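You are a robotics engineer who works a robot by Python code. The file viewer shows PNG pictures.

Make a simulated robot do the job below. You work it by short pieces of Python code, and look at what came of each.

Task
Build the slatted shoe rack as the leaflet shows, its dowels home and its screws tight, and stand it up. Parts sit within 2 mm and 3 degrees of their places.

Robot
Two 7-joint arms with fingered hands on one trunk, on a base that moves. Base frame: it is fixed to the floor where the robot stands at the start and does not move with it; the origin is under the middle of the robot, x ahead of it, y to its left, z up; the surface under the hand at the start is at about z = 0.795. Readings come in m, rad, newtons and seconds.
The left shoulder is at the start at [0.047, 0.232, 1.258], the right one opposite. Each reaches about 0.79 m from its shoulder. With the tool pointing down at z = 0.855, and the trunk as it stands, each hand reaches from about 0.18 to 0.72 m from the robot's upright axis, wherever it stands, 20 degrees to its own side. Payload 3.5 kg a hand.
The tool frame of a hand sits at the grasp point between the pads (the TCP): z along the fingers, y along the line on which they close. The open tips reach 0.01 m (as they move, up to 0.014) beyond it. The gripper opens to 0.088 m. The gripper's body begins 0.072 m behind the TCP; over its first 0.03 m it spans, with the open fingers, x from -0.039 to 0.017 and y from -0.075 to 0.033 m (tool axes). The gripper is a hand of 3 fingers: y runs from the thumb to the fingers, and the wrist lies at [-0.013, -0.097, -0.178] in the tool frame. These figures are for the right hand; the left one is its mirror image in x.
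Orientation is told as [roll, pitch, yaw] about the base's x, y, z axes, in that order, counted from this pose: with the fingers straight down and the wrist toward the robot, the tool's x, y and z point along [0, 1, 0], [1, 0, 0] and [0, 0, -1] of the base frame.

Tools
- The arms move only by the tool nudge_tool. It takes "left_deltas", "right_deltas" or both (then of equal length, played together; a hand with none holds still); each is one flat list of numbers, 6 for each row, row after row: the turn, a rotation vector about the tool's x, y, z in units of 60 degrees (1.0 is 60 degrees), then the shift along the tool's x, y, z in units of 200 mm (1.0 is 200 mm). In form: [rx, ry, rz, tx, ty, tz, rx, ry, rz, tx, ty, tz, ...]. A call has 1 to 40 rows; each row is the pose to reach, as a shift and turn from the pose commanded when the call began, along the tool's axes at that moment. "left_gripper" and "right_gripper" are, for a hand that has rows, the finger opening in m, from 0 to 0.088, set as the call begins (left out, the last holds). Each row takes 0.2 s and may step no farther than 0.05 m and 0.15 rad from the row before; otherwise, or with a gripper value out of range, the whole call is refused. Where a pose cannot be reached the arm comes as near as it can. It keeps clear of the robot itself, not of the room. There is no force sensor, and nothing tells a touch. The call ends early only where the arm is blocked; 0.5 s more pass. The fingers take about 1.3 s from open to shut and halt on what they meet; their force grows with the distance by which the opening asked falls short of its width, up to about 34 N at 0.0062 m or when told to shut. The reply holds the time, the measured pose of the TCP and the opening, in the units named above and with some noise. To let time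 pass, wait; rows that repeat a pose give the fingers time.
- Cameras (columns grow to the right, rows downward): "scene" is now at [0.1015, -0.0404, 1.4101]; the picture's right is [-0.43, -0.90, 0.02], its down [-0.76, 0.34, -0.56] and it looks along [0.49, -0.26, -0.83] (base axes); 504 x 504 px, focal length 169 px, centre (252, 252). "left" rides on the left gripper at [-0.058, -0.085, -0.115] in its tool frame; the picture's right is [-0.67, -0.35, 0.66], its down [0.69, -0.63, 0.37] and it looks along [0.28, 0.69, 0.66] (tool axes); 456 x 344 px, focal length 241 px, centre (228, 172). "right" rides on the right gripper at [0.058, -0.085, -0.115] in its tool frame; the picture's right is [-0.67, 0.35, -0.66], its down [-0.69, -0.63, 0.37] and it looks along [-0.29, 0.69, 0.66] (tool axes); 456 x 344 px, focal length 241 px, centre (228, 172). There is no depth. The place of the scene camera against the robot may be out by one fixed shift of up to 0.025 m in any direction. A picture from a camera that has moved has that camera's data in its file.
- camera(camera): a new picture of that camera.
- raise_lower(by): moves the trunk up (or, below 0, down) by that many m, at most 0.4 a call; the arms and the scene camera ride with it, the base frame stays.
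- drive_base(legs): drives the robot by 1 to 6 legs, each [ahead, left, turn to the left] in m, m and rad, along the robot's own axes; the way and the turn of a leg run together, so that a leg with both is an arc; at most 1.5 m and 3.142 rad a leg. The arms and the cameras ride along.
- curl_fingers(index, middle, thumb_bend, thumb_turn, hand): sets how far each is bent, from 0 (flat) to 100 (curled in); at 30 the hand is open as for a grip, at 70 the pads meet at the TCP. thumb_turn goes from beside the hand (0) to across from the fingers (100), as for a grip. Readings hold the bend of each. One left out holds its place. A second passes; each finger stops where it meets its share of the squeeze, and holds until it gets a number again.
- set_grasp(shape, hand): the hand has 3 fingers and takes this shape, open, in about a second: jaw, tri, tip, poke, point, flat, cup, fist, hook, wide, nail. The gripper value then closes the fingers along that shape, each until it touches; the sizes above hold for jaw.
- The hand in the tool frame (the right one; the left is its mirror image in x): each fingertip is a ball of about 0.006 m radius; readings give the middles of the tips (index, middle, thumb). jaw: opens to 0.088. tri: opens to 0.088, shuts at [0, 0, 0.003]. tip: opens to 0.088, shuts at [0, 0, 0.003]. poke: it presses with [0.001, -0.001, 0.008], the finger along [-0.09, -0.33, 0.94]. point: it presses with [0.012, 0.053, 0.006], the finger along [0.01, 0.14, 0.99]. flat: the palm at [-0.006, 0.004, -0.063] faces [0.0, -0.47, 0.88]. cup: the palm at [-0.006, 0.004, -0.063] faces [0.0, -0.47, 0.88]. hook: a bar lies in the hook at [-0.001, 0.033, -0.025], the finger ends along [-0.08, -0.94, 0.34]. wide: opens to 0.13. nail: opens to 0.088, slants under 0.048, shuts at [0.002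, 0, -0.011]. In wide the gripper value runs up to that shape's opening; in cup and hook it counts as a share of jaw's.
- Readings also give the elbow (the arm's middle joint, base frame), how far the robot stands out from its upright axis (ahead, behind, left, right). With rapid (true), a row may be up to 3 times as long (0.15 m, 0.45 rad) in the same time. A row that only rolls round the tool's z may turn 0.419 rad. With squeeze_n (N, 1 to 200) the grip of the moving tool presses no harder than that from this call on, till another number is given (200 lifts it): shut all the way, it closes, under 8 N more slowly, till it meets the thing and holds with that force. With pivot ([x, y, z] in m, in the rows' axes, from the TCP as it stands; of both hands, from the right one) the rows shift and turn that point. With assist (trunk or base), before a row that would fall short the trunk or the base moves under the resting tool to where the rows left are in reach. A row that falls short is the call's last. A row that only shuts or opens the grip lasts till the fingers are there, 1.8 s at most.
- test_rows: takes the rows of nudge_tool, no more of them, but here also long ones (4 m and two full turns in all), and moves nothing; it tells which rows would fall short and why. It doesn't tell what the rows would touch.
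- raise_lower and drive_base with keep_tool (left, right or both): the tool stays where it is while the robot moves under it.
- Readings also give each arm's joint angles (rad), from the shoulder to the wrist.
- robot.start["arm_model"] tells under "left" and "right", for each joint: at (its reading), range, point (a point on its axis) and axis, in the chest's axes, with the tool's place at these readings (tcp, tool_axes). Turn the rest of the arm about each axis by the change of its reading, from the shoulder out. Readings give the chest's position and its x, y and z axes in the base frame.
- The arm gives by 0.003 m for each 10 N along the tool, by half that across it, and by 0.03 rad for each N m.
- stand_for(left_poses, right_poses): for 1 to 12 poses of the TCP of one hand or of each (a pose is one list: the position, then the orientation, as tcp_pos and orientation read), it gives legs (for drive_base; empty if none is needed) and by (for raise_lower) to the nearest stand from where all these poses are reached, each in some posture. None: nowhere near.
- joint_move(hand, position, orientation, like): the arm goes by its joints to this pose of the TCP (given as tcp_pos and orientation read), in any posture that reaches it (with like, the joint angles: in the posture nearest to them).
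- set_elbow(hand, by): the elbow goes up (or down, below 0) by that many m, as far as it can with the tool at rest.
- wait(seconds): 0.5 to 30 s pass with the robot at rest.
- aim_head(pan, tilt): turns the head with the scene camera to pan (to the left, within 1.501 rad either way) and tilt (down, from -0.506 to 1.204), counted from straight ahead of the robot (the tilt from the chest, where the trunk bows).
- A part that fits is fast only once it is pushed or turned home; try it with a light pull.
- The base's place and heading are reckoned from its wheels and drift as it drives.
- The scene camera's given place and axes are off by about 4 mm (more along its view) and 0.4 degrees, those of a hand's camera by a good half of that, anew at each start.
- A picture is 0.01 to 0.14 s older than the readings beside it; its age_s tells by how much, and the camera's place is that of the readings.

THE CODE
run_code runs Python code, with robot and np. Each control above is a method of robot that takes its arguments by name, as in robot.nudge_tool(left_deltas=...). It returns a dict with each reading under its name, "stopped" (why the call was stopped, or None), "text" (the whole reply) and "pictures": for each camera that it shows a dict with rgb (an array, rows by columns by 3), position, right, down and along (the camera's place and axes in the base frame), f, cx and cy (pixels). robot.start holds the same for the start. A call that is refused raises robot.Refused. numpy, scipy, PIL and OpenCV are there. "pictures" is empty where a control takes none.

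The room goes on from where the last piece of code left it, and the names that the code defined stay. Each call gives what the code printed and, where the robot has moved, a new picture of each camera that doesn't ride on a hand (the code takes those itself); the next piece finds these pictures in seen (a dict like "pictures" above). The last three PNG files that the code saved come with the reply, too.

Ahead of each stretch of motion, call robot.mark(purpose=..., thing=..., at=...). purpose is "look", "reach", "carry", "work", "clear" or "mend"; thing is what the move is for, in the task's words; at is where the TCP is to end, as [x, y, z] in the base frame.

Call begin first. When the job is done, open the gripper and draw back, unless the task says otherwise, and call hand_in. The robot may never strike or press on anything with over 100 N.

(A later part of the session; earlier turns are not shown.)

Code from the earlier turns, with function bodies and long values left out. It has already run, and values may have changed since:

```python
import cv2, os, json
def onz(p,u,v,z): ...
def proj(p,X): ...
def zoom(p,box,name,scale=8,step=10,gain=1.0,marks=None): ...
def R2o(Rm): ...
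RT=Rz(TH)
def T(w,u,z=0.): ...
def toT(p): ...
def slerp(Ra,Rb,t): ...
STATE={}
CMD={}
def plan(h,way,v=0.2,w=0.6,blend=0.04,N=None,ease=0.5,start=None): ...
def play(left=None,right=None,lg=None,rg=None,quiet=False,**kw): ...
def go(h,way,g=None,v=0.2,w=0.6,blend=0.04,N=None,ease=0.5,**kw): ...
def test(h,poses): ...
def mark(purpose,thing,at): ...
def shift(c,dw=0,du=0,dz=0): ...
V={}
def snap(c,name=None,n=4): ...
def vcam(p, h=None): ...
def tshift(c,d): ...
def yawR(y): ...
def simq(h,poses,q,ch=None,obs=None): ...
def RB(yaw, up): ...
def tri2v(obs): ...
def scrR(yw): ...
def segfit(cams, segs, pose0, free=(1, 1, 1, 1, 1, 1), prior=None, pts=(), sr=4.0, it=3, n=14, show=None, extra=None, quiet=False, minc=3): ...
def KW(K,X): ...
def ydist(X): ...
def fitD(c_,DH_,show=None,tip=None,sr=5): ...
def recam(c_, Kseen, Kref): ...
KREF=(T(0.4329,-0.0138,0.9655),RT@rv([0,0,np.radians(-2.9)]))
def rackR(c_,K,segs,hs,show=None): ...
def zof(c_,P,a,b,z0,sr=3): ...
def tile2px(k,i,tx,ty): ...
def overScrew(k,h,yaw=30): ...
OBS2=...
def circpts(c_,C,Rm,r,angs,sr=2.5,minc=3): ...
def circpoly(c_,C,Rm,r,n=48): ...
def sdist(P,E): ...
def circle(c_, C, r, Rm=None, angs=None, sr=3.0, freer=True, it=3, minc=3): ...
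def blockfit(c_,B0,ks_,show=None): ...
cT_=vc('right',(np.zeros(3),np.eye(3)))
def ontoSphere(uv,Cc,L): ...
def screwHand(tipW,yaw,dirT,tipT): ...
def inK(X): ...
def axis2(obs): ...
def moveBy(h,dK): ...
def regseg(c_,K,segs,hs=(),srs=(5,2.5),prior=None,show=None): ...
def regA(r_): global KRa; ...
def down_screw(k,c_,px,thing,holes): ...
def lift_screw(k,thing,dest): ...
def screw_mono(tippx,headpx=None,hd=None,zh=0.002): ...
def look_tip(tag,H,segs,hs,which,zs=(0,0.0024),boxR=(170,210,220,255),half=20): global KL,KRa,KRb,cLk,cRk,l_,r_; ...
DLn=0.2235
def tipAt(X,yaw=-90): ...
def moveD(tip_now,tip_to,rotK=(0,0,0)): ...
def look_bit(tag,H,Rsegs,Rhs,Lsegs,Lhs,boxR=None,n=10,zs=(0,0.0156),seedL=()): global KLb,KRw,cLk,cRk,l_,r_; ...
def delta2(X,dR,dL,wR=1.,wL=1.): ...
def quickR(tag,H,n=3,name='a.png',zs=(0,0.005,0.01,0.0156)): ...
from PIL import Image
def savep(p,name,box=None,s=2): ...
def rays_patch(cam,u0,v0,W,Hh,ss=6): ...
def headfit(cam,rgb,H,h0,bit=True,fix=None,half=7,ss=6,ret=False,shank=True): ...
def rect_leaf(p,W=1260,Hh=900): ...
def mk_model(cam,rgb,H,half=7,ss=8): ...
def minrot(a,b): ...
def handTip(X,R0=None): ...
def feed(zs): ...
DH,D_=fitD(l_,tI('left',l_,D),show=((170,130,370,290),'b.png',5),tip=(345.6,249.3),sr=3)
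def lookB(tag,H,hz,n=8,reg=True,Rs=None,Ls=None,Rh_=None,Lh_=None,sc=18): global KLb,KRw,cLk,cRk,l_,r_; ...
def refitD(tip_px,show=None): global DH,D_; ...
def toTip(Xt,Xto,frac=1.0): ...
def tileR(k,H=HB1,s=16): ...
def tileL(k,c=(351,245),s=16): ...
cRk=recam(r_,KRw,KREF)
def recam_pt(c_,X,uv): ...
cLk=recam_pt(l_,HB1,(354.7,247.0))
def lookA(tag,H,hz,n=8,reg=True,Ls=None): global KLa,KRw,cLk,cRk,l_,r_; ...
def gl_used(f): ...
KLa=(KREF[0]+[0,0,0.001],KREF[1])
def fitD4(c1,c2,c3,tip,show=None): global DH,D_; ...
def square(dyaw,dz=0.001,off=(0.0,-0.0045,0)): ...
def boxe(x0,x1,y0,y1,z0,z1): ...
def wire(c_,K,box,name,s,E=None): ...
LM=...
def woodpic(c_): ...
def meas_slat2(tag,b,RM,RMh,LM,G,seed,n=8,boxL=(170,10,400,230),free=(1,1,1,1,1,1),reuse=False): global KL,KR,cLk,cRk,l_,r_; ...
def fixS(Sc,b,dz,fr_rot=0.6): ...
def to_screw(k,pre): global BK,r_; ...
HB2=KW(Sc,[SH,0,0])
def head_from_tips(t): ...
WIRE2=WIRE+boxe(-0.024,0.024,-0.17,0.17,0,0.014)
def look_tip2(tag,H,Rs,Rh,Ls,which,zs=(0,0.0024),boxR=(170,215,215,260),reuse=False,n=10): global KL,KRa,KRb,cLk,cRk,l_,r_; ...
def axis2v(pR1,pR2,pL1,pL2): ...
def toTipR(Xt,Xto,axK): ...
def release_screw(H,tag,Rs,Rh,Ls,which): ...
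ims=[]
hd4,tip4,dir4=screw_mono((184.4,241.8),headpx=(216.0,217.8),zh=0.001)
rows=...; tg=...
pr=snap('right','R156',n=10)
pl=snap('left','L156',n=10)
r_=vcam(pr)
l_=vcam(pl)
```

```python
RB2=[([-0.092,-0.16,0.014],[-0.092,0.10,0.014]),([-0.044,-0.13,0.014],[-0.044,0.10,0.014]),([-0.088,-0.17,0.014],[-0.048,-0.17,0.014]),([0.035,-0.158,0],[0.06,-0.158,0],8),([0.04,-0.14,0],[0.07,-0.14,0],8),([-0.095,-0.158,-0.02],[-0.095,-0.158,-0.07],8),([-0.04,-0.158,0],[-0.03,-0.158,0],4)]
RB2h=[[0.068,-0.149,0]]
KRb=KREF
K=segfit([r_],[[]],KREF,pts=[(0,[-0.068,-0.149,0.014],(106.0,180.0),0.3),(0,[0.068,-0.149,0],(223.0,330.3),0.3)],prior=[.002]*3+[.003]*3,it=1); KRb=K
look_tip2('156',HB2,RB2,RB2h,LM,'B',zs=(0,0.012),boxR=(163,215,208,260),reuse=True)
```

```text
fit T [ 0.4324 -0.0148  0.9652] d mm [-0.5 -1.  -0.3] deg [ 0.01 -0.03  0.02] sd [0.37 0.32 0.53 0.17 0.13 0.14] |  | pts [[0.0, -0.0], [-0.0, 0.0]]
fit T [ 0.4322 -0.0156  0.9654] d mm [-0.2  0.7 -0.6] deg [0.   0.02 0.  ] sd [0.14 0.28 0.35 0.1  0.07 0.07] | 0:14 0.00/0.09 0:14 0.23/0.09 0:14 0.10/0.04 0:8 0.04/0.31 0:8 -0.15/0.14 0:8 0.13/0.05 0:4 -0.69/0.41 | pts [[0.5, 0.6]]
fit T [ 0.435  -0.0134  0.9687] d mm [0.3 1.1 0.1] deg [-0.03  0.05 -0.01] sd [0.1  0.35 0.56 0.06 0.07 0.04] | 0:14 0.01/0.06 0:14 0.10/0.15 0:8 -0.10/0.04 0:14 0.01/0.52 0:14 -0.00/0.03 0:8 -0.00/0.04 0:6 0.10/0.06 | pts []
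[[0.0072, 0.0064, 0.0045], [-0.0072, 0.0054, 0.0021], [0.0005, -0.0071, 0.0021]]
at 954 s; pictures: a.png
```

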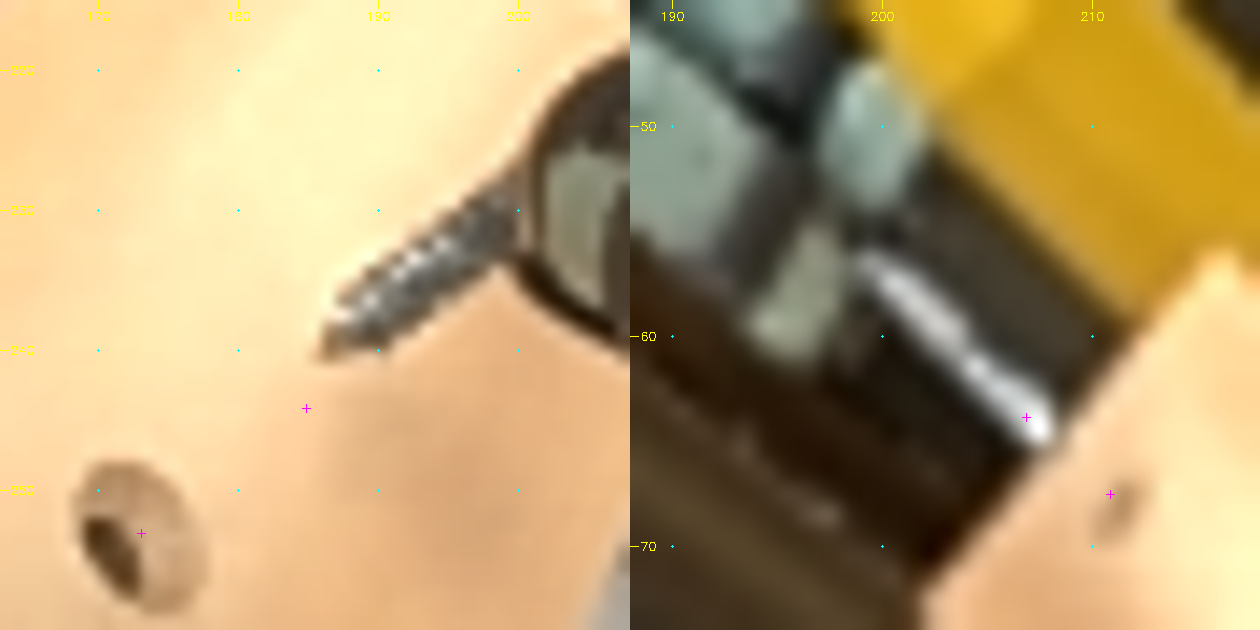

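```python
Xt,e1=tri2v([(cRk,(185.6,240.6)),(cLk,(207.9,64.7))]); print('tip',inK(Xt).round(4),e1,'hole',inK(HB2).round(4), 'hole by R',inK(onz(cRk,172.9,253.3,HB2[2])).round(4))
ax=axis2v((185.6,240.6),(199.8,229.8),(207.3,63.8),(198.9,55.9))
M_=KREF[1]@KRb[1].T; toolK=(KREF[0]+M_@(r_['tool'][0]-KRb[0]),M_@r_['tool'][1])
print('tip in tool',(toolK[1].T@(Xt-toolK[0])).round(4))
hd4b,tip4b,dir4b=screw_mono((185.6,240.6),hd=hd4)
Xm=toolK[0]+toolK[1]@tip4b; print('mono tip',inK(Xm).round(4),'axis',(KREF[1].T@toolK[1]@-dir4b).round(3))
zoom(r_,(195,200,235,240),'b.png',scale=16,gain=2.0,marks=proj(cT_,[hd4]))
```

```text
tip [-0.0014 -0.1447  0.0251] [[0.1, 0.1], [0.0, -0.0]] hole [-0.0008 -0.1492  0.014 ] hole by R [-0.0008 -0.1495  0.014 ]
axis K [-0.007 -0.04   0.999] plane angle sin 0.28
tip in tool [-0.0008 -0.0096  0.0301]
head [0.0008 0.0009 0.001 ] tip [-0.0002 -0.0102  0.0289] dir [-0.034 -0.368  0.929]
mono tip [-0.0017 -0.1458  0.0259] axis [-0.007 -0.064  0.998]
at 954 s; pictures: b.png
```

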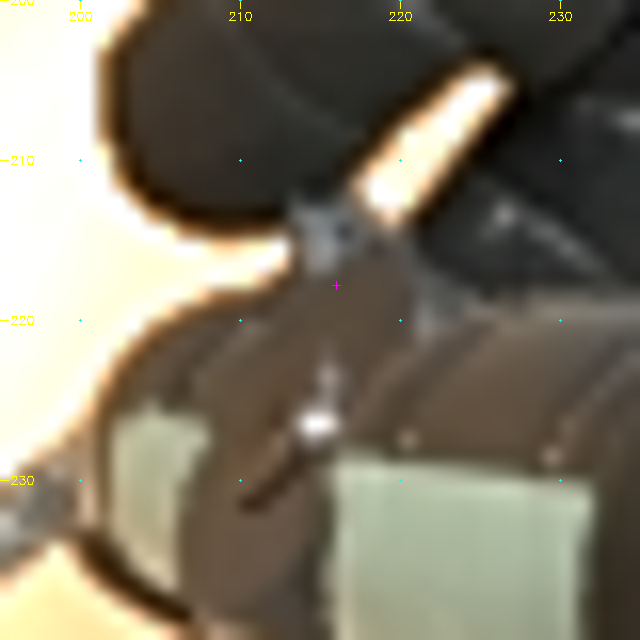

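```python
HB2=KW(KREF,[-0.0008,-0.1493,0.014]); Xt=KW(KREF,[-0.0015,-0.1454,0.0256])
t1=toTipR(Xt,HB2+[0,0,0.006],(0.0,-0.055)); t2=toTipR(Xt,HB2+[0,0,0.0024],(0.0,-0.055))
go('right',[t1,t2],N=5,blend=0.002)
RB2=RB2[:-1]
look_tip2('157',HB2,RB2,RB2h,LM,'B',boxR=(163,215,208,260))
```

```text
right t=955.4 T [ 0.4259 -0.1668  1.0127] rpy [  1.2 -21.7  99.3] dev mm [-0.3 -0.8 -0.3] deg [-0.03 -0.4  -0.33] grip 0.0011 elb [ 0.37 -0.58  1.08] q [ 1.09  1.07 -0.76  2.09  2.2  -1.01 -0.26] 
fit T [ 0.434  -0.0166  0.9647] d mm [-0.2  0.6 -0.5] deg [ 0.02  0.02 -0.01] sd [0.13 0.21 0.31 0.1  0.07 0.06] | 0:14 -0.05/0.08 0:14 0.15/0.08 0:14 -0.00/0.05 0:8 0.06/0.34 0:8 -0.14/0.22 0:8 0.10/0.03 | pts [[0.2, 0.4]]
fit T [ 0.435  -0.0132  0.969 ] d mm [-0.   0.2  0.3] deg [-0.01  0.03 -0.  ] sd [0.1  0.34 0.55 0.06 0.07 0.04] | 0:14 0.00/0.07 0:14 0.10/0.13 0:8 -0.07/0.05 0:14 0.01/0.51 0:14 0.00/0.05 0:8 0.00/0.05 0:6 0.08/0.04 | pts []
[[0.0072, 0.0064, 0.0045], [-0.0072, 0.0054, 0.0021], [0.0005, -0.0071, 0.0021]]
at 955 s; pictures: scene, a.png
```

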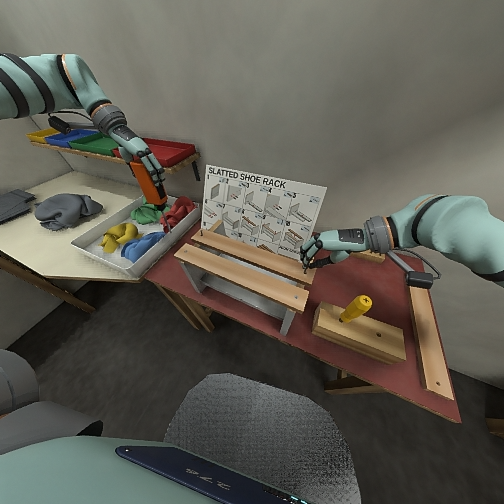

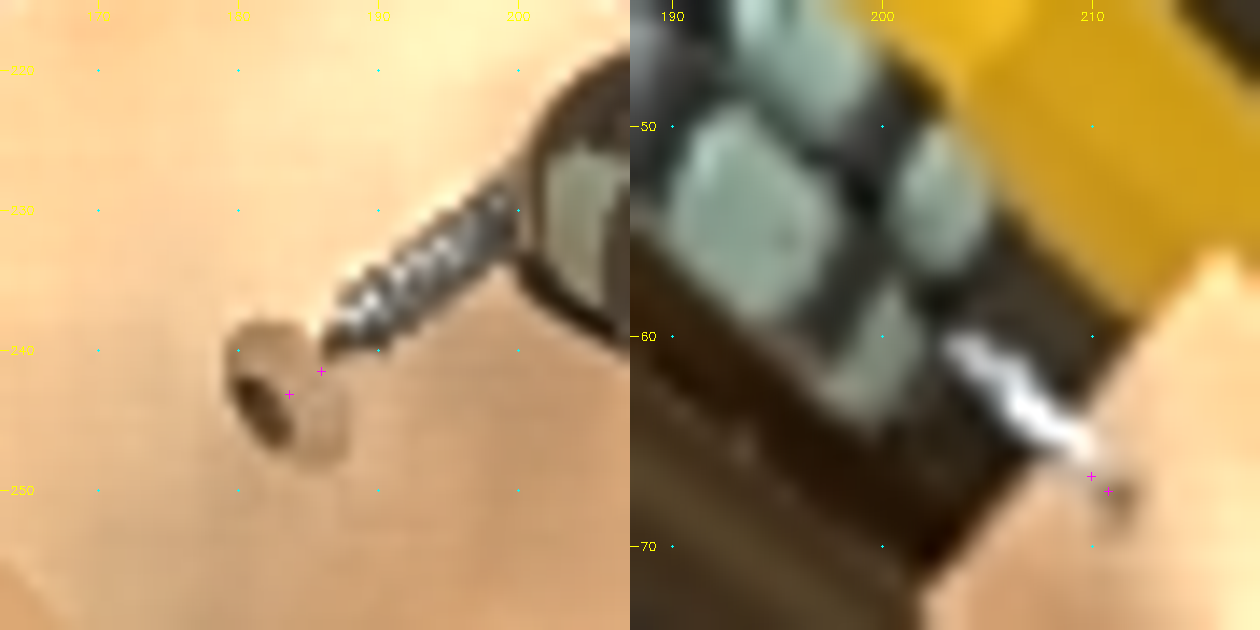

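```python
J=np.array([(proj(cRk,HB2+KREF[1][:,i]*1e-3)-proj(cRk,HB2)) for i in range(3)]).T; dxy=np.linalg.solve(J[:,:2],[0,0.7])*1e-3; print(dxy)
go('right',[moveBy('right',[dxy[0],dxy[1],-0.002]),moveBy('right',[dxy[0],dxy[1],-0.014])],v=0.014,blend=0.001)
look_tip2('158',HB2,RB2,RB2h,LM,'B',zs=(0,0.018),boxR=(185,205,230,250),n=6)
```

```text
[ 0.00028955 -0.00048688]
right t=957.4 T [ 0.4251 -0.1662  0.9984] rpy [  1.3 -21.8  99.3] dev mm [-1.4  0.3 -0.6] deg [ 0.06 -0.28 -0.29] grip 0.0011 elb [ 0.37 -0.59  1.07] q [ 1.06  1.06 -0.77  2.09  2.18 -1.   -0.28] 
fit T [ 0.4328 -0.0156  0.9649] d mm [-0.   0.1 -0. ] deg [0.   0.01 0.  ] sd [0.13 0.25 0.3  0.09 0.06 0.06] | 0:14 0.00/0.07 0:14 0.00/0.08 0:14 0.00/0.03 0:8 0.05/0.33 0:8 0.05/0.24 0:8 -0.01/0.04 | pts []
fit T [ 0.435  -0.0133  0.969 ] d mm [ 0.  -0.1 -0.1] deg [-0.02 -0.02 -0.02] sd [0.1  0.33 0.53 0.06 0.07 0.04] | 0:14 0.00/0.08 0:14 0.01/0.12 0:8 -0.10/0.04 0:14 0.09/0.40 0:14 -0.00/0.04 0:8 -0.03/0.07 0:6 0.10/0.08 | pts []
[[0.0072, 0.0064, 0.0045], [-0.0072, 0.0054, 0.0021], [0.0005, -0.0071, 0.0021]]
at 957 s; pictures: scene, a.png
```

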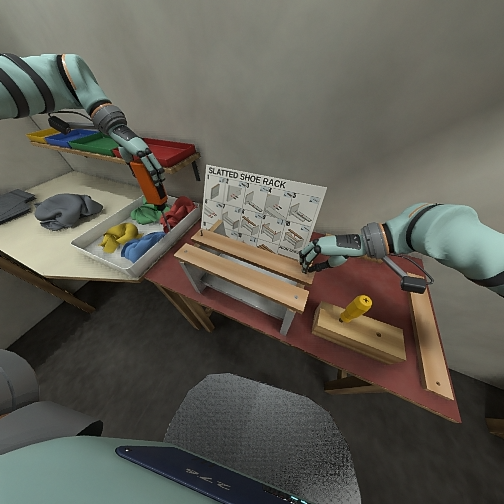

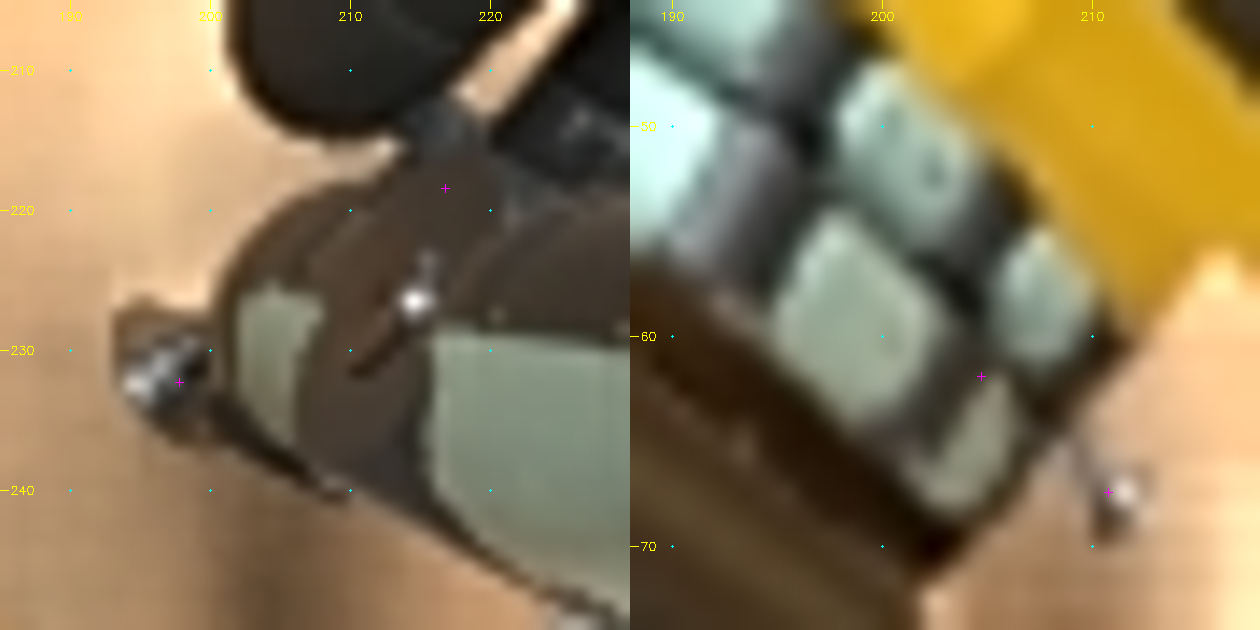

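```python
def release_screw(H,tag,Rs,Rh,Ls,which,boxR=(160,215,205,260)):
    c0=CMD['right']; mark('clear','screw',c0[0]+[0,0,0.035])
    play(right=[c0,shift(c0,dz=0.001),shift(c0,dz=0.0025)]+plan('right',[shift(c0,dz=0.035)],v=0.07,start=shift(c0,dz=0.0025)),rg=0.016)
    look_tip2(tag,H,Rs,Rh,Ls,which,zs=(0,0.015),boxR=boxR)
release_screw(HB2,'159',RB2,RB2h,LM,'B',boxR=(152,220,197,265))
zoom(l_,(170,130,380,290),'b.png',scale=5,gain=1.6,step=20); print(STATE['left_fingertips'])
```

```text
right t=959.8 T [ 0.426  -0.1655  1.0336] rpy [  1.3 -21.7  99.3] dev mm [-0.5  1.  -0.4] deg [-0.05 -0.29 -0.29] grip 0.0172 elb [ 0.37 -0.59  1.1 ] q [ 1.14  1.09 -0.74  2.09  2.25 -1.03 -0.22] 
fit T [ 0.4329 -0.0149  0.9649] d mm [-0.2  0.7 -0.7] deg [ 0.03  0.03 -0.01] sd [0.14 0.24 0.38 0.11 0.08 0.06] | 0:14 -0.01/0.16 0:14 0.20/0.07 0:14 -0.00/0.05 0:8 -0.00/0.34 0:8 -0.10/0.17 0:8 0.10/0.00 | pts [[0.3, 0.7]]
fit T [ 0.435  -0.0132  0.969 ] d mm [0.  0.1 0.1] deg [ 0.03  0.03 -0.01] sd [0.1  0.33 0.54 0.06 0.07 0.04] | 0:14 -0.00/0.07 0:14 0.10/0.15 0:8 -0.00/0.05 0:14 0.09/0.54 0:14 -0.00/0.03 0:8 -0.09/0.05 0:6 0.10/0.07 | pts []
[[0.0071, 0.0139, 0.0032], [-0.0077, 0.0132, 0.0025], [-0.0003, -0.0149, 0.0027]]
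[[-0.006, 0.024, 0.0043], [0.0087, 0.0207, 0.0038], [-0.0085, -0.0274, 0.0025]]
at 960 s; pictures: scene, a.png, b.png
```

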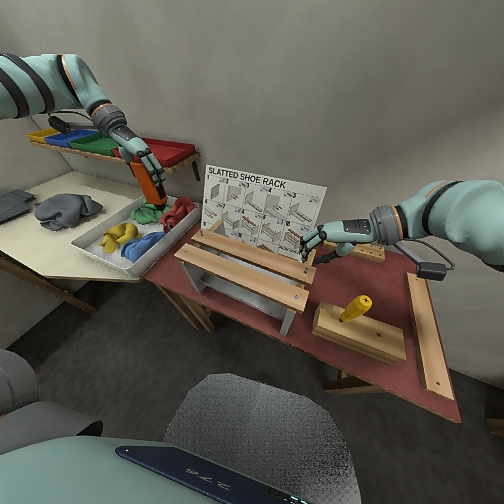

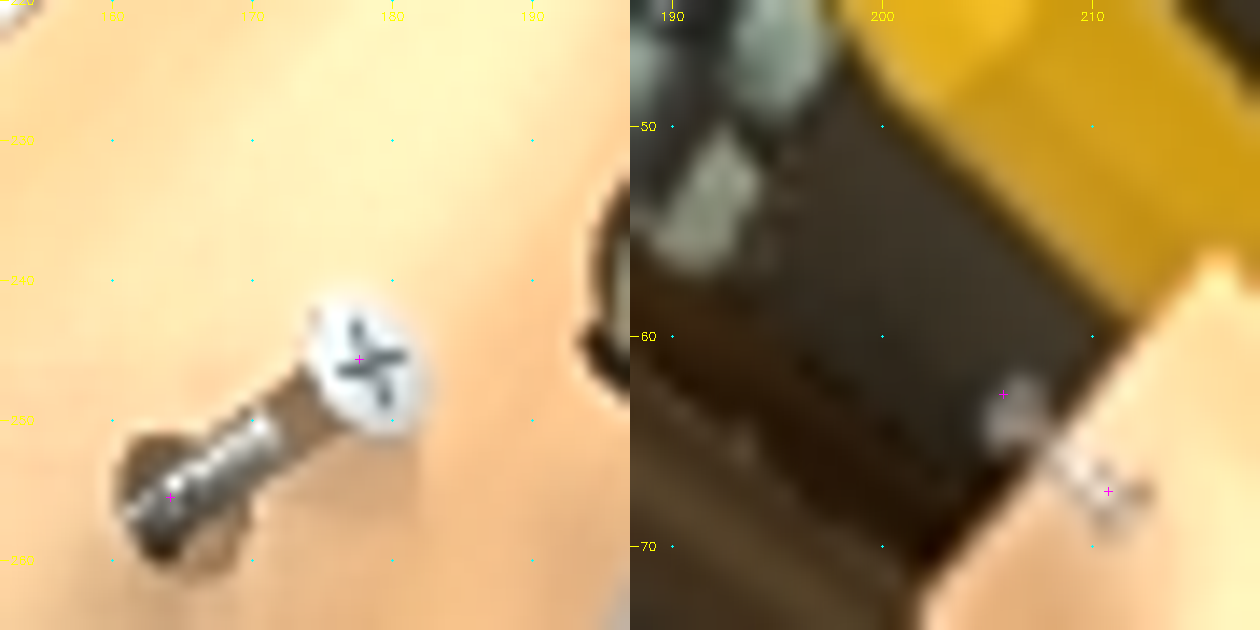

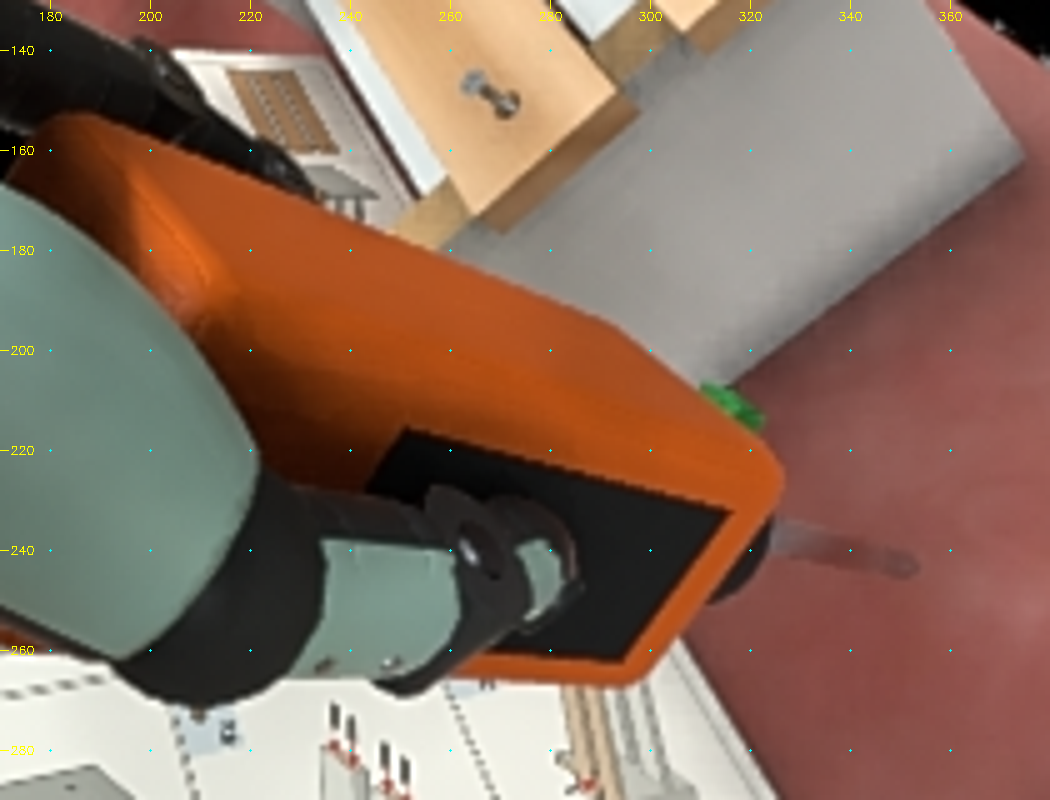

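```python
HEAD_B2,e1=tri2v([(cRk,(178.3,246.0)),(cLk,(205.9,63.2))]); print(inK(HEAD_B2).round(4),e1)
fitD4((251.4,215.4),(316.6,232.4),(294.6,262.2),(353.2,243.6))
tipH=DH[0]-DH[1][:,2]*(DLn-0.003); print(tipH)
def lev(X,yaw):
    Rm=yawR(yaw); return (X-Rm@tipH,Rm)
watchM=(T(0.497,-0.255,1.045),RB(100,15))
wl=[lev(T(0.447,0.255,1.025),-92),lev(T(0.44,0.12,1.035),-98),lev(HEAD_B2+KREF[1]@np.array([0,0.04,0.026]),-105),lev(HEAD_B2+[0,0,0.012],-105)]
rl_=plan('left',wl,v=0.17,blend=0.03); rr_=plan('right',[(T(0.46,-0.21,1.048),RB(100,18)),watchM],N=8)
rr_=rr_+[rr_[-1]]*(len(rl_)-len(rr_)); print(len(rl_)); test('left',rl_); test('right',rr_)
print(simq('left',rl_+plan('left',[(wl[-1][0]-[0,0,0.025],yawR(-70))],N=6,start=wl[-1]),np.array(STATE['left_joint angles']),obs=OBS2))
mark('carry','power driver to the screw of the middle slat at panel B',wl[-1][0])
r=play(left=rl_,right=rr_); print(STATE['left_fingertips'])
pr=snap('right','R160',n=8); pl=snap('left','L160',n=8); r_=vcam(pr); l_=vcam(pl)
wire(r_,KREF,(40,40,300,330),'a.png',4,E=WIRE2); wire(l_,KREF,(220,170,456,344),'b.png',5,E=WIRE2)
```

```text
[-0.0003 -0.1486  0.0286] [[-0.1, -0.1], [-0.0, 0.0]]
fit T [0.4672 0.273  1.1567] d mm [-0. -0. -0.] deg [ 0.01 -0.   -0.05] sd [0.25 0.47 0.61 0.14 0.14 0.26] | 0:3 -0.01/0.08 0:6 0.06/0.09 0:10 0.05/0.18 1:10 0.26/0.69 | pts [[-0.3, 0.3]]
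top in tool [ 0.0044 -0.0041 -0.0496] axis in tool [-0.101  0.011  0.995] twist 11.7 axis T [0.098 0.015 0.995] tip T [0.4454 0.2697 0.9342] px [352.9 243.9]
[-0.01799893 -0.00167775  0.1698002 ]
18
every row is in reach
left fingertips at the last pose, as now bent (base frame): [[0.356, -0.306, 1.172], [0.369, -0.311, 1.172], [0.381, -0.263, 1.173]]
every row is in reach
right fingertips at the last pose, as now bent (base frame): [[0.395, -0.374, 1.045], [0.409, -0.376, 1.045], [0.398, -0.403, 1.038]]
(array([ 2.60413221,  0.79514149, -2.02132754,  1.73924112, -0.54866966,
        0.76678176,  2.41129423]), {'e': 0.0, 'm': 0.363, 'yellow': 0.182, 'A': 0.18, 'B': 0.169, 'leaf': 0.202, 'body': 0.191}, array([0.23, 0.13, 1.4 ]))
left t=964.5 T [ 0.4417 -0.1677  1.1774] rpy [ 1.00e-01 -1.00e-01 -1.05e+02] dev mm [-0.3  0.8  1.5] deg [-0.13 -0.03 -0.04] grip 0.0336 elb [0.27 0.13 1.36] q [ 2.42  0.74 -1.81  1.43 -0.61  1.36  1.62] 
right t=964.5 T [ 0.4947 -0.2552  1.0433] rpy [  0.1 -15.3  99.8] dev mm [-2.3 -0.2 -1.7] deg [ 0.28  0.11 -0.14] grip 0.0172 elb [ 0.36 -0.61  1.12] q [ 1.14  1.22 -0.68  1.85  2.54 -1.35 -0.41] 
[[-0.006, 0.024, 0.0043], [0.0087, 0.0207, 0.0038], [-0.0085, -0.0274, 0.0025]]
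at 965 s; pictures: scene, a.png, b.png
```

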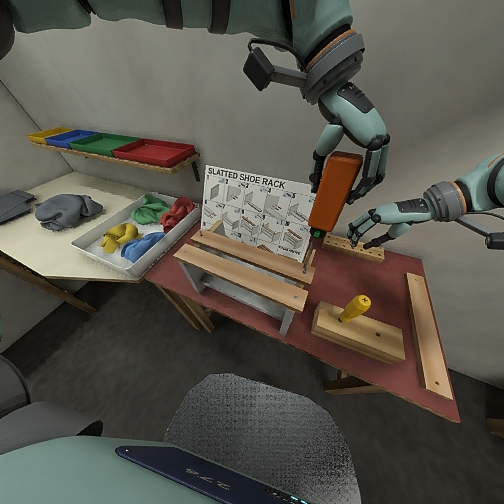

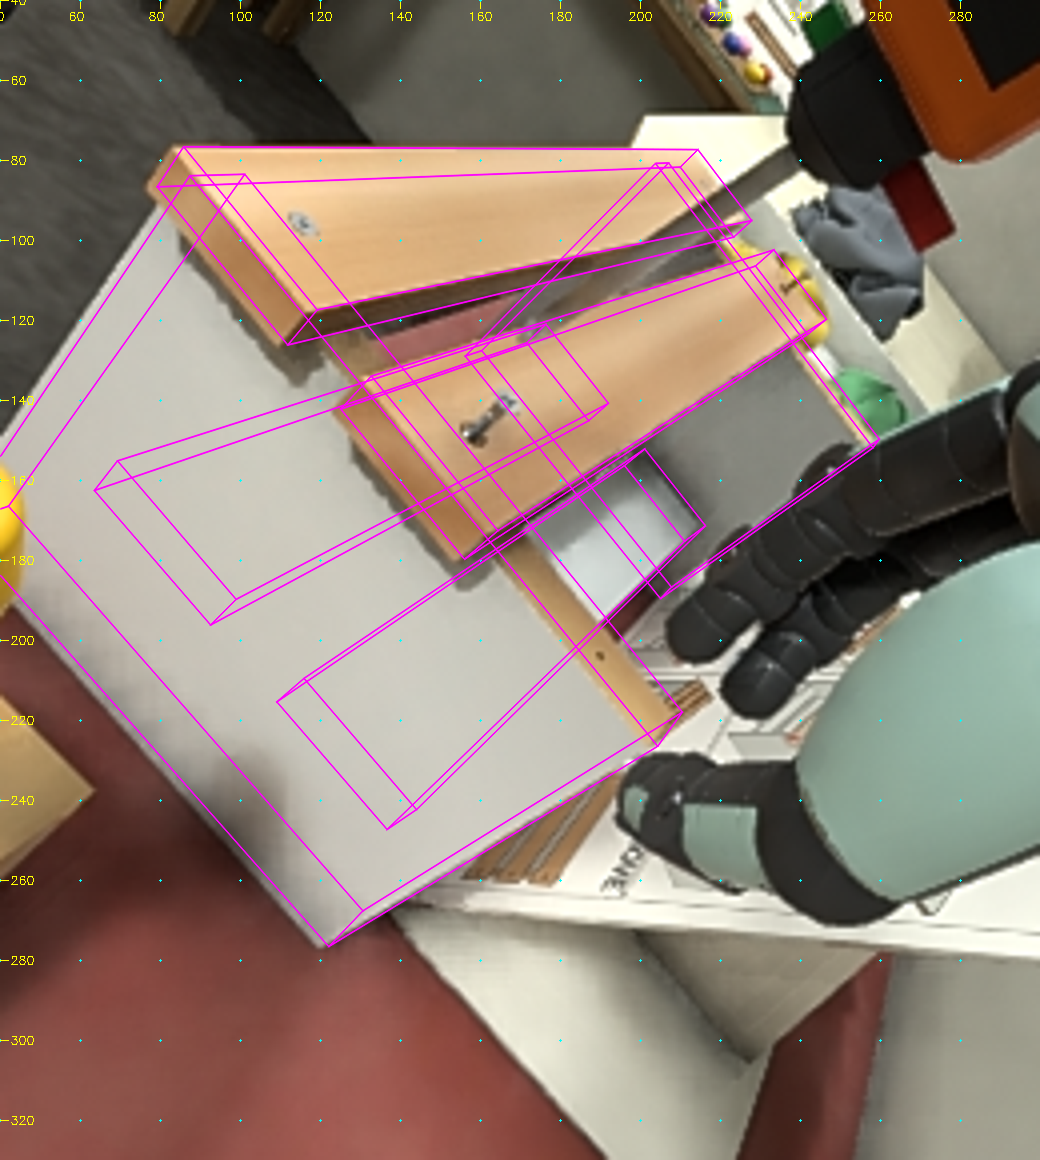

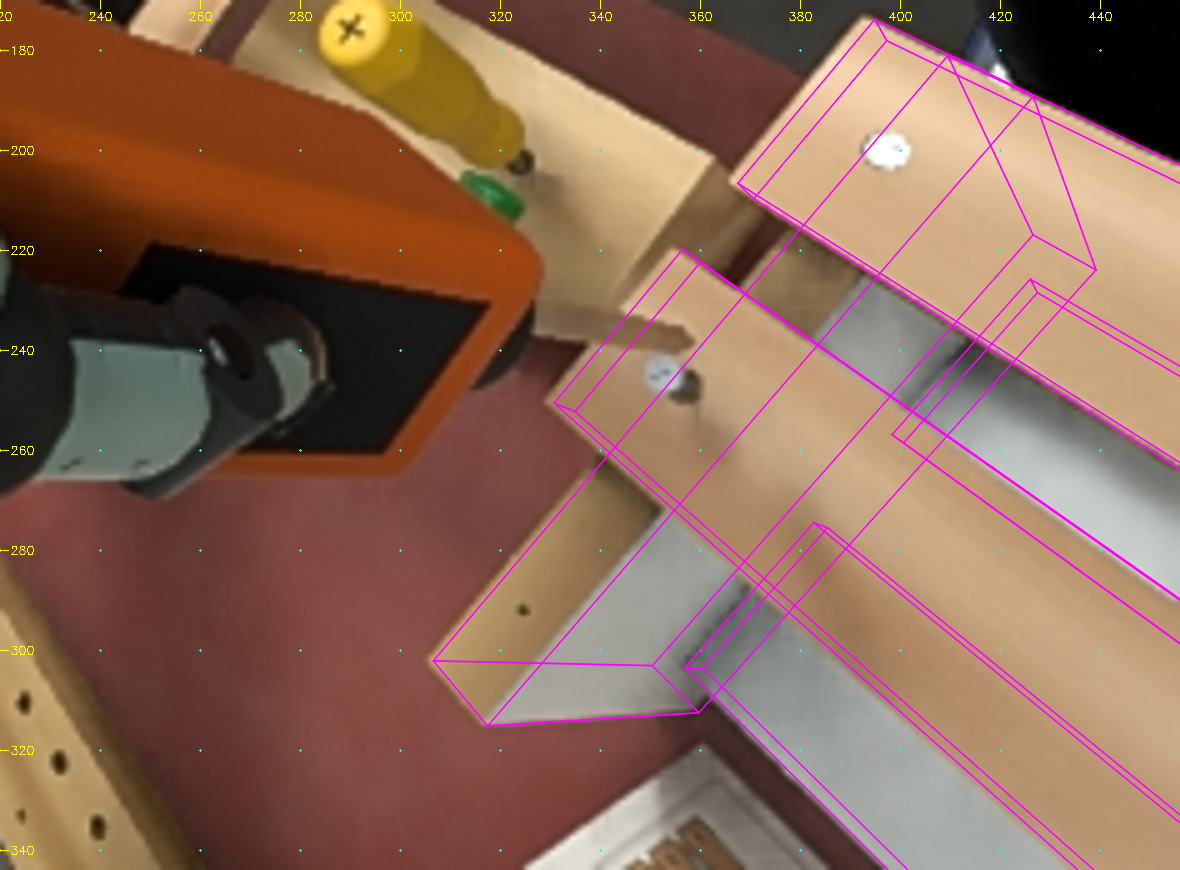

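```python
RWm=[([-0.092,-0.16,0.014],[-0.092,0.10,0.014]),([-0.088,-0.17,0.014],[-0.048,-0.17,0.014]),([0.035,-0.158,0],[0.09,-0.158,0]),([0.035,-0.14,0],[0.06,-0.14,0],8),([-0.095,-0.158,-0.02],[-0.095,-0.158,-0.13]),([0.0,-0.158,-0.17],[0.09,-0.158,-0.17]),([0.095,-0.158,-0.04],[0.095,-0.158,-0.16]),([0.035,0.14,0],[0.085,0.14,0],6)]
LBm=[([0.03,-0.158,0],[0.09,-0.158,0]),([0.03,-0.14,0],[0.09,-0.14,0]),([0.095,-0.156,0],[0.095,-0.142,0],5),([0.095,-0.14,-0.01],[0.095,-0.14,-0.15]),([-0.092,-0.165,0.014],[-0.092,-0.11,0.014]),([-0.044,-0.135,0.014],[-0.044,-0.08,0.014]),([-0.088,-0.17,0.014],[-0.048,-0.17,0.014])]
KRw=segfit([r_],[[]],KREF,pts=[(0,[-0.068,-0.149,0.014],(115.5,96.0),0.3),(0,[0.068,-0.149,0],(190.0,204.0),0.3)],prior=[.002]*3+[.003]*3,it=1,quiet=True)
KLb=segfit([l_],[[]],KREF,pts=[(0,[-0.068,-0.149,0.014],(397.2,200.0),0.3),(0,[0.068,-0.149,0],(324.6,292.0),0.3)],prior=[.002]*3+[.003]*3,it=1,quiet=True)
def lookD(tag,H,hd_,Rs,Ls,end,n=8,reg=True,reuse=False,sc=18):
    global r_,l_,KLb,KLa,cLk,KRw,cRk
    if not reuse: pr=snap('right','R'+tag,n=n); pl=snap('left','L'+tag,n=n); r_=vcam(pr); l_=vcam(pl)
    K=KLb if end=='B' else KLa
    if reg:
        KRw=regseg(r_,KRw,Rs,[],srs=(3,2)); cRk=recam(r_,KRw,KREF)
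        K=segfit([l_],[Ls],K,prior=[.002]*3+[.003]*3,sr=3.5,quiet=True,it=2); K=segfit([l_],[Ls],K,prior=[.002]*3+[.003]*3,sr=2.5)
        if end=='B': KLb=K
        else: KLa=K
    cLk=recam(l_,K,KREF); mk_=[H,hd_]
    uR=proj(cRk,H).astype(int); uL=proj(cLk,H).astype(int)
    a=zoom(r_,(uR[0]-8,uR[1]-27,uR[0]+27,uR[1]+8),None,scale=sc,gain=1.1,marks=proj(cRk,mk_)); b=zoom(l_,(uL[0]-23,uL[1]-21,uL[0]+12,uL[1]+14),None,scale=sc,gain=1.6,marks=proj(cLk,mk_))
    Image.fromarray(np.hstack([a,b])).save('a.png')
lookD('160',HB2,HEAD_B2,RWm,LBm,'B',reuse=True)
zoom(l_,(170,130,380,290),'b.png',scale=5,gain=1.6,step=20)
```

```text
fit T [ 0.4311 -0.0155  0.9635] d mm [-0.  0. -0.] deg [-0.    0.01  0.03] sd [0.15 0.14 0.17 0.04 0.07 0.08] | 0:14 0.00/0.06 0:14 -0.00/0.07 0:14 -0.10/0.11 0:8 0.25/0.12 0:14 -0.00/0.08 0:14 0.00/0.10 0:14 -0.00/0.15 0:6 0.00/0.07 | pts []
fit T [ 0.4332 -0.0149  0.9677] d mm [0.  0.  0.3] deg [ 0.08  0.07 -0.02] sd [0.16 0.11 0.42 0.13 0.11 0.06] | 0:14 -0.00/0.19 0:14 -0.00/0.07 0:5 -0.10/0.06 0:14 -0.00/0.11 0:13 -0.00/0.19 0:13 0.09/0.10 0:14 -0.00/0.04 | pts []
at 965 s; pictures: a.png, b.png
```

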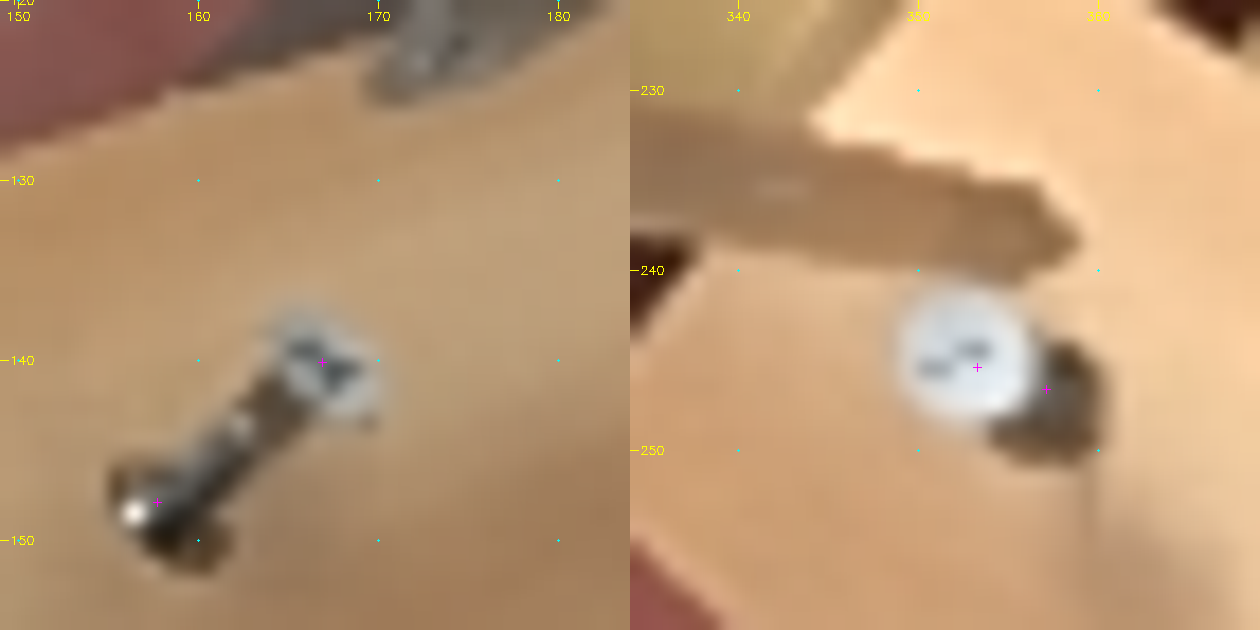

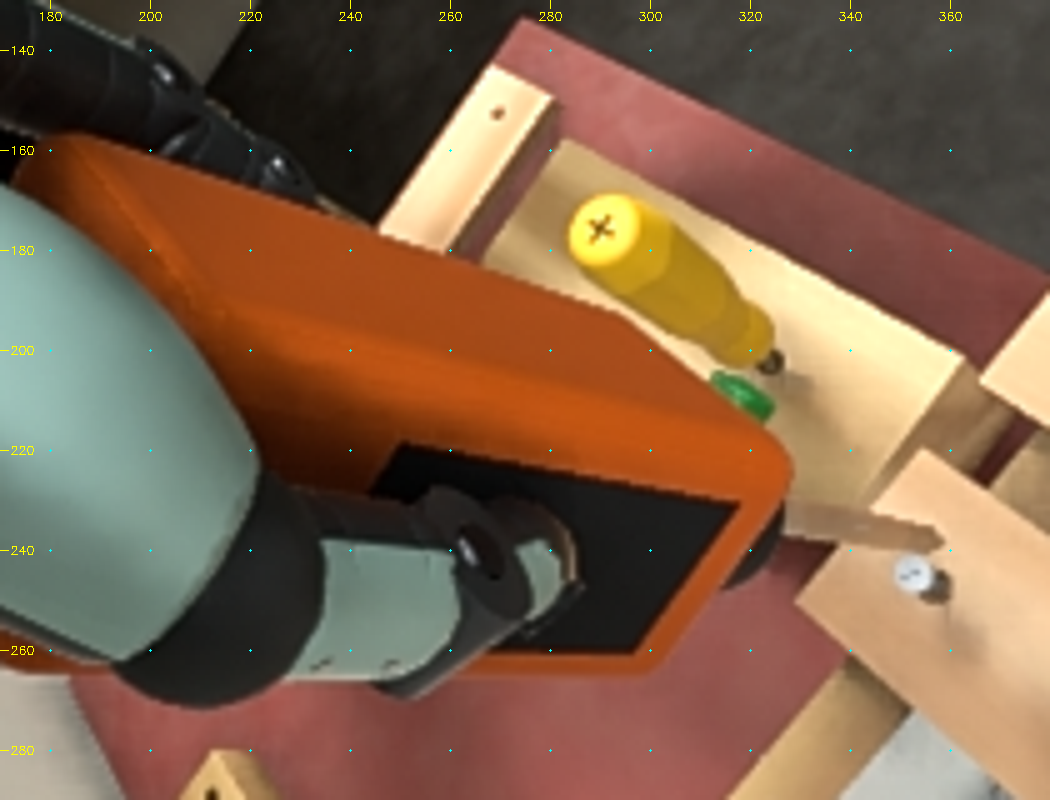

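```python
fitD4((250.4,218.2),(318,230.6),(296.8,260.6),(358.5,238.4))
Xt,e1=tri2v([(cRk,(169.6,125.5)),(cLk,(358.5,238.4))]); Xh,e2=tri2v([(cRk,(167.0,140.3)),(cLk,(352.8,244.8))])
print('tip',inK(Xt).round(4),e1,'head',inK(Xh).round(4),e2)
tg=toTip(Xt,Xh+[0,0,0.0035],frac=0.5); mid=toTip(Xt,Xh+[0,0,0.007],frac=0.45)
mark('reach','screw of the middle slat at panel B',tg[0])
r=play(left=plan('left',[mid,tg],N=5,blend=0.002)); print(STATE['left_fingertips'])
lookD('161',HB2,Xh,RWm,LBm,'B')
```

```text
fit T [ 0.4496 -0.1658  1.2244] d mm [-0.  0.  0.] deg [-0.  0. -0.] sd [0.13 0.47 0.58 0.12 0.11 0.23] | 0:3 -0.02/0.08 0:6 0.04/0.15 0:10 -0.00/0.14 1:10 -0.10/0.64 | pts [[-0.2, 0.1]]
top in tool [ 0.0072 -0.0038 -0.047 ] axis in tool [-0.149  0.016  0.989] twist 10.7 axis T [ 0.147 -0.021  0.989] tip T [ 0.4168 -0.1611  1.0034] px [358.3 238.5]
tip [-0.01   -0.1453  0.04  ] [[-0.2, -0.2], [-0.1, 0.3]] head [-0.0002 -0.1491  0.0289] [[-0.2, -0.2], [-0.1, 0.2]]
left t=965.7 T [ 0.4397 -0.1697  1.1696] rpy [   4.1    0.5 -105.1] dev mm [ 0.7  1.3 -0.2] deg [ 0.04  0.1  -0.12] grip 0.0336 elb [0.26 0.13 1.36] q [ 2.43  0.77 -1.81  1.51 -0.61  1.25  1.66] 
[[-0.006, 0.024, 0.0043], [0.0087, 0.0207, 0.0038], [-0.0085, -0.0274, 0.0025]]
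fit T [ 0.4313 -0.0158  0.9636] d mm [ 0.  0. -0.] deg [0. 0. 0.] sd [0.15 0.14 0.17 0.04 0.07 0.08] | 0:14 -0.00/0.15 0:14 0.00/0.04 0:14 -0.10/0.16 0:8 0.20/0.09 0:14 0.00/0.05 0:14 -0.00/0.07 0:14 0.00/0.12 0:6 -0.01/0.07 | pts []
fit T [ 0.4333 -0.0141  0.9663] d mm [0. 0. 0.] deg [ 0.02  0.03 -0.01] sd [0.16 0.11 0.42 0.11 0.11 0.06] | 0:14 -0.00/0.03 0:14 0.00/0.07 0:5 -0.10/0.05 0:14 0.02/0.09 0:10 0.01/0.30 0:10 0.00/0.12 0:14 -0.00/0.00 | pts []
at 966 s; pictures: scene, a.png
```

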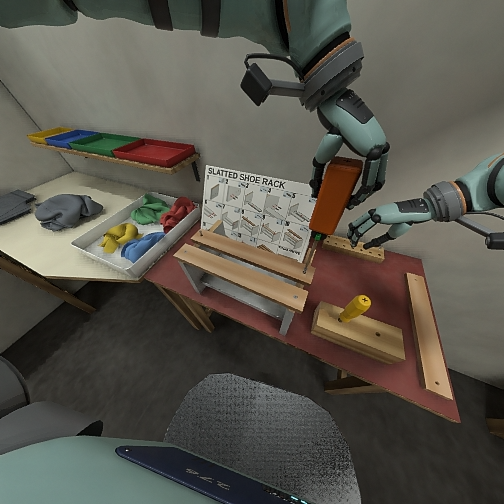

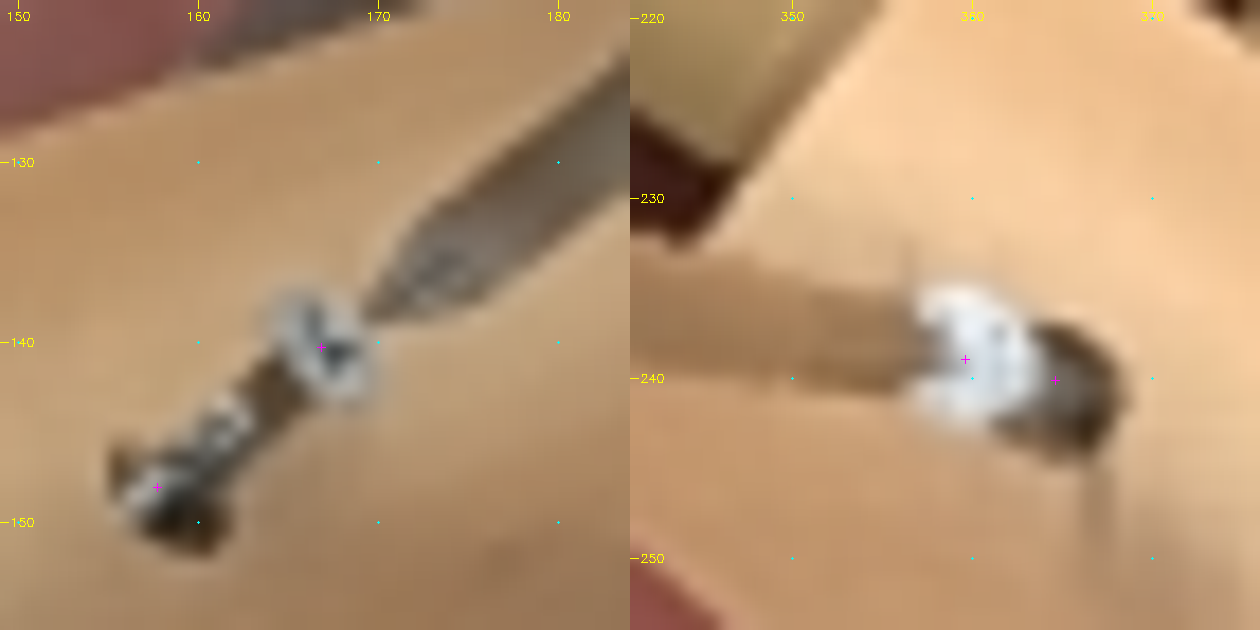

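```python
Xt,e1=tri2v([(cRk,(169.0,138.5)),(cLk,(358.6,238.6))]); Xh,e2=tri2v([(cRk,(167.0,140.3)),(cLk,(359.8,238.9))])
d=inK(Xh)-inK(Xt); print(d)
r=play(left=plan('left',[moveBy('left',[d[0],d[1],d[2]+0.0015]),moveBy('left',[d[0],d[1],d[2]-0.0042])],N=4,blend=0.001)); print(STATE['left_fingertips'])
lookD('162',HB2,Xh,RWm,LBm,'B',n=4)
DH,D_=fitD(l_,DH,show=((170,130,380,290),'b.png',5),tip=None,sr=4)
```

```text
[-9.69351725e-05  1.85283982e-05 -3.28087011e-03]
left t=967.1 T [ 0.4386 -0.1701  1.1616] rpy [   3.9    0.5 -105.2] dev mm [-0.3  0.8 -0.7] deg [ 0.04  0.34 -0.17] grip 0.034 elb [0.26 0.13 1.36] q [ 2.42  0.77 -1.81  1.53 -0.61  1.22  1.66] 
[[-0.006, 0.024, 0.0043], [0.0076, 0.0207, 0.0036], [-0.0085, -0.0274, 0.0025]]
fit T [ 0.4313 -0.0158  0.9638] d mm [ 0. -0.  0.] deg [ 0.01  0.01 -0.01] sd [0.15 0.14 0.18 0.04 0.07 0.08] | 0:14 0.06/0.19 0:14 0.00/0.04 0:14 -0.10/0.14 0:8 0.20/0.10 0:14 0.06/0.09 0:14 -0.09/0.07 0:14 -0.05/0.26 0:6 0.00/0.07 | pts []
fit T [ 0.4325 -0.015   0.9675] d mm [-0. -0.  0.] deg [ 0.02 -0.01 -0.  ] sd [0.15 0.11 0.4  0.11 0.11 0.05] | 0:14 0.00/0.03 0:14 0.00/0.08 0:5 -0.10/0.08 0:14 0.00/0.08 0:11 0.01/0.35 0:10 0.01/0.08 0:14 0.00/0.05 | pts []
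fit T [ 0.4454 -0.1666  1.2105] d mm [-0.1  0.3  0.4] deg [-0.1  -0.03  0.07] sd [0.21 0.69 0.76 0.22 0.18 0.3 ] | 0:2 0.02/0.00 0:6 0.00/0.11 0:10 -0.01/0.14 1:10 -0.09/0.66 | pts []
top in tool [ 0.0089 -0.0056 -0.0484] axis in tool [-0.191  0.03   0.981] twist 11.4 axis T [ 0.126 -0.011  0.992] tip T [ 0.4173 -0.1641  0.9888] px [362.5 232.4]
at 967 s; pictures: scene, a.png, b.png
```

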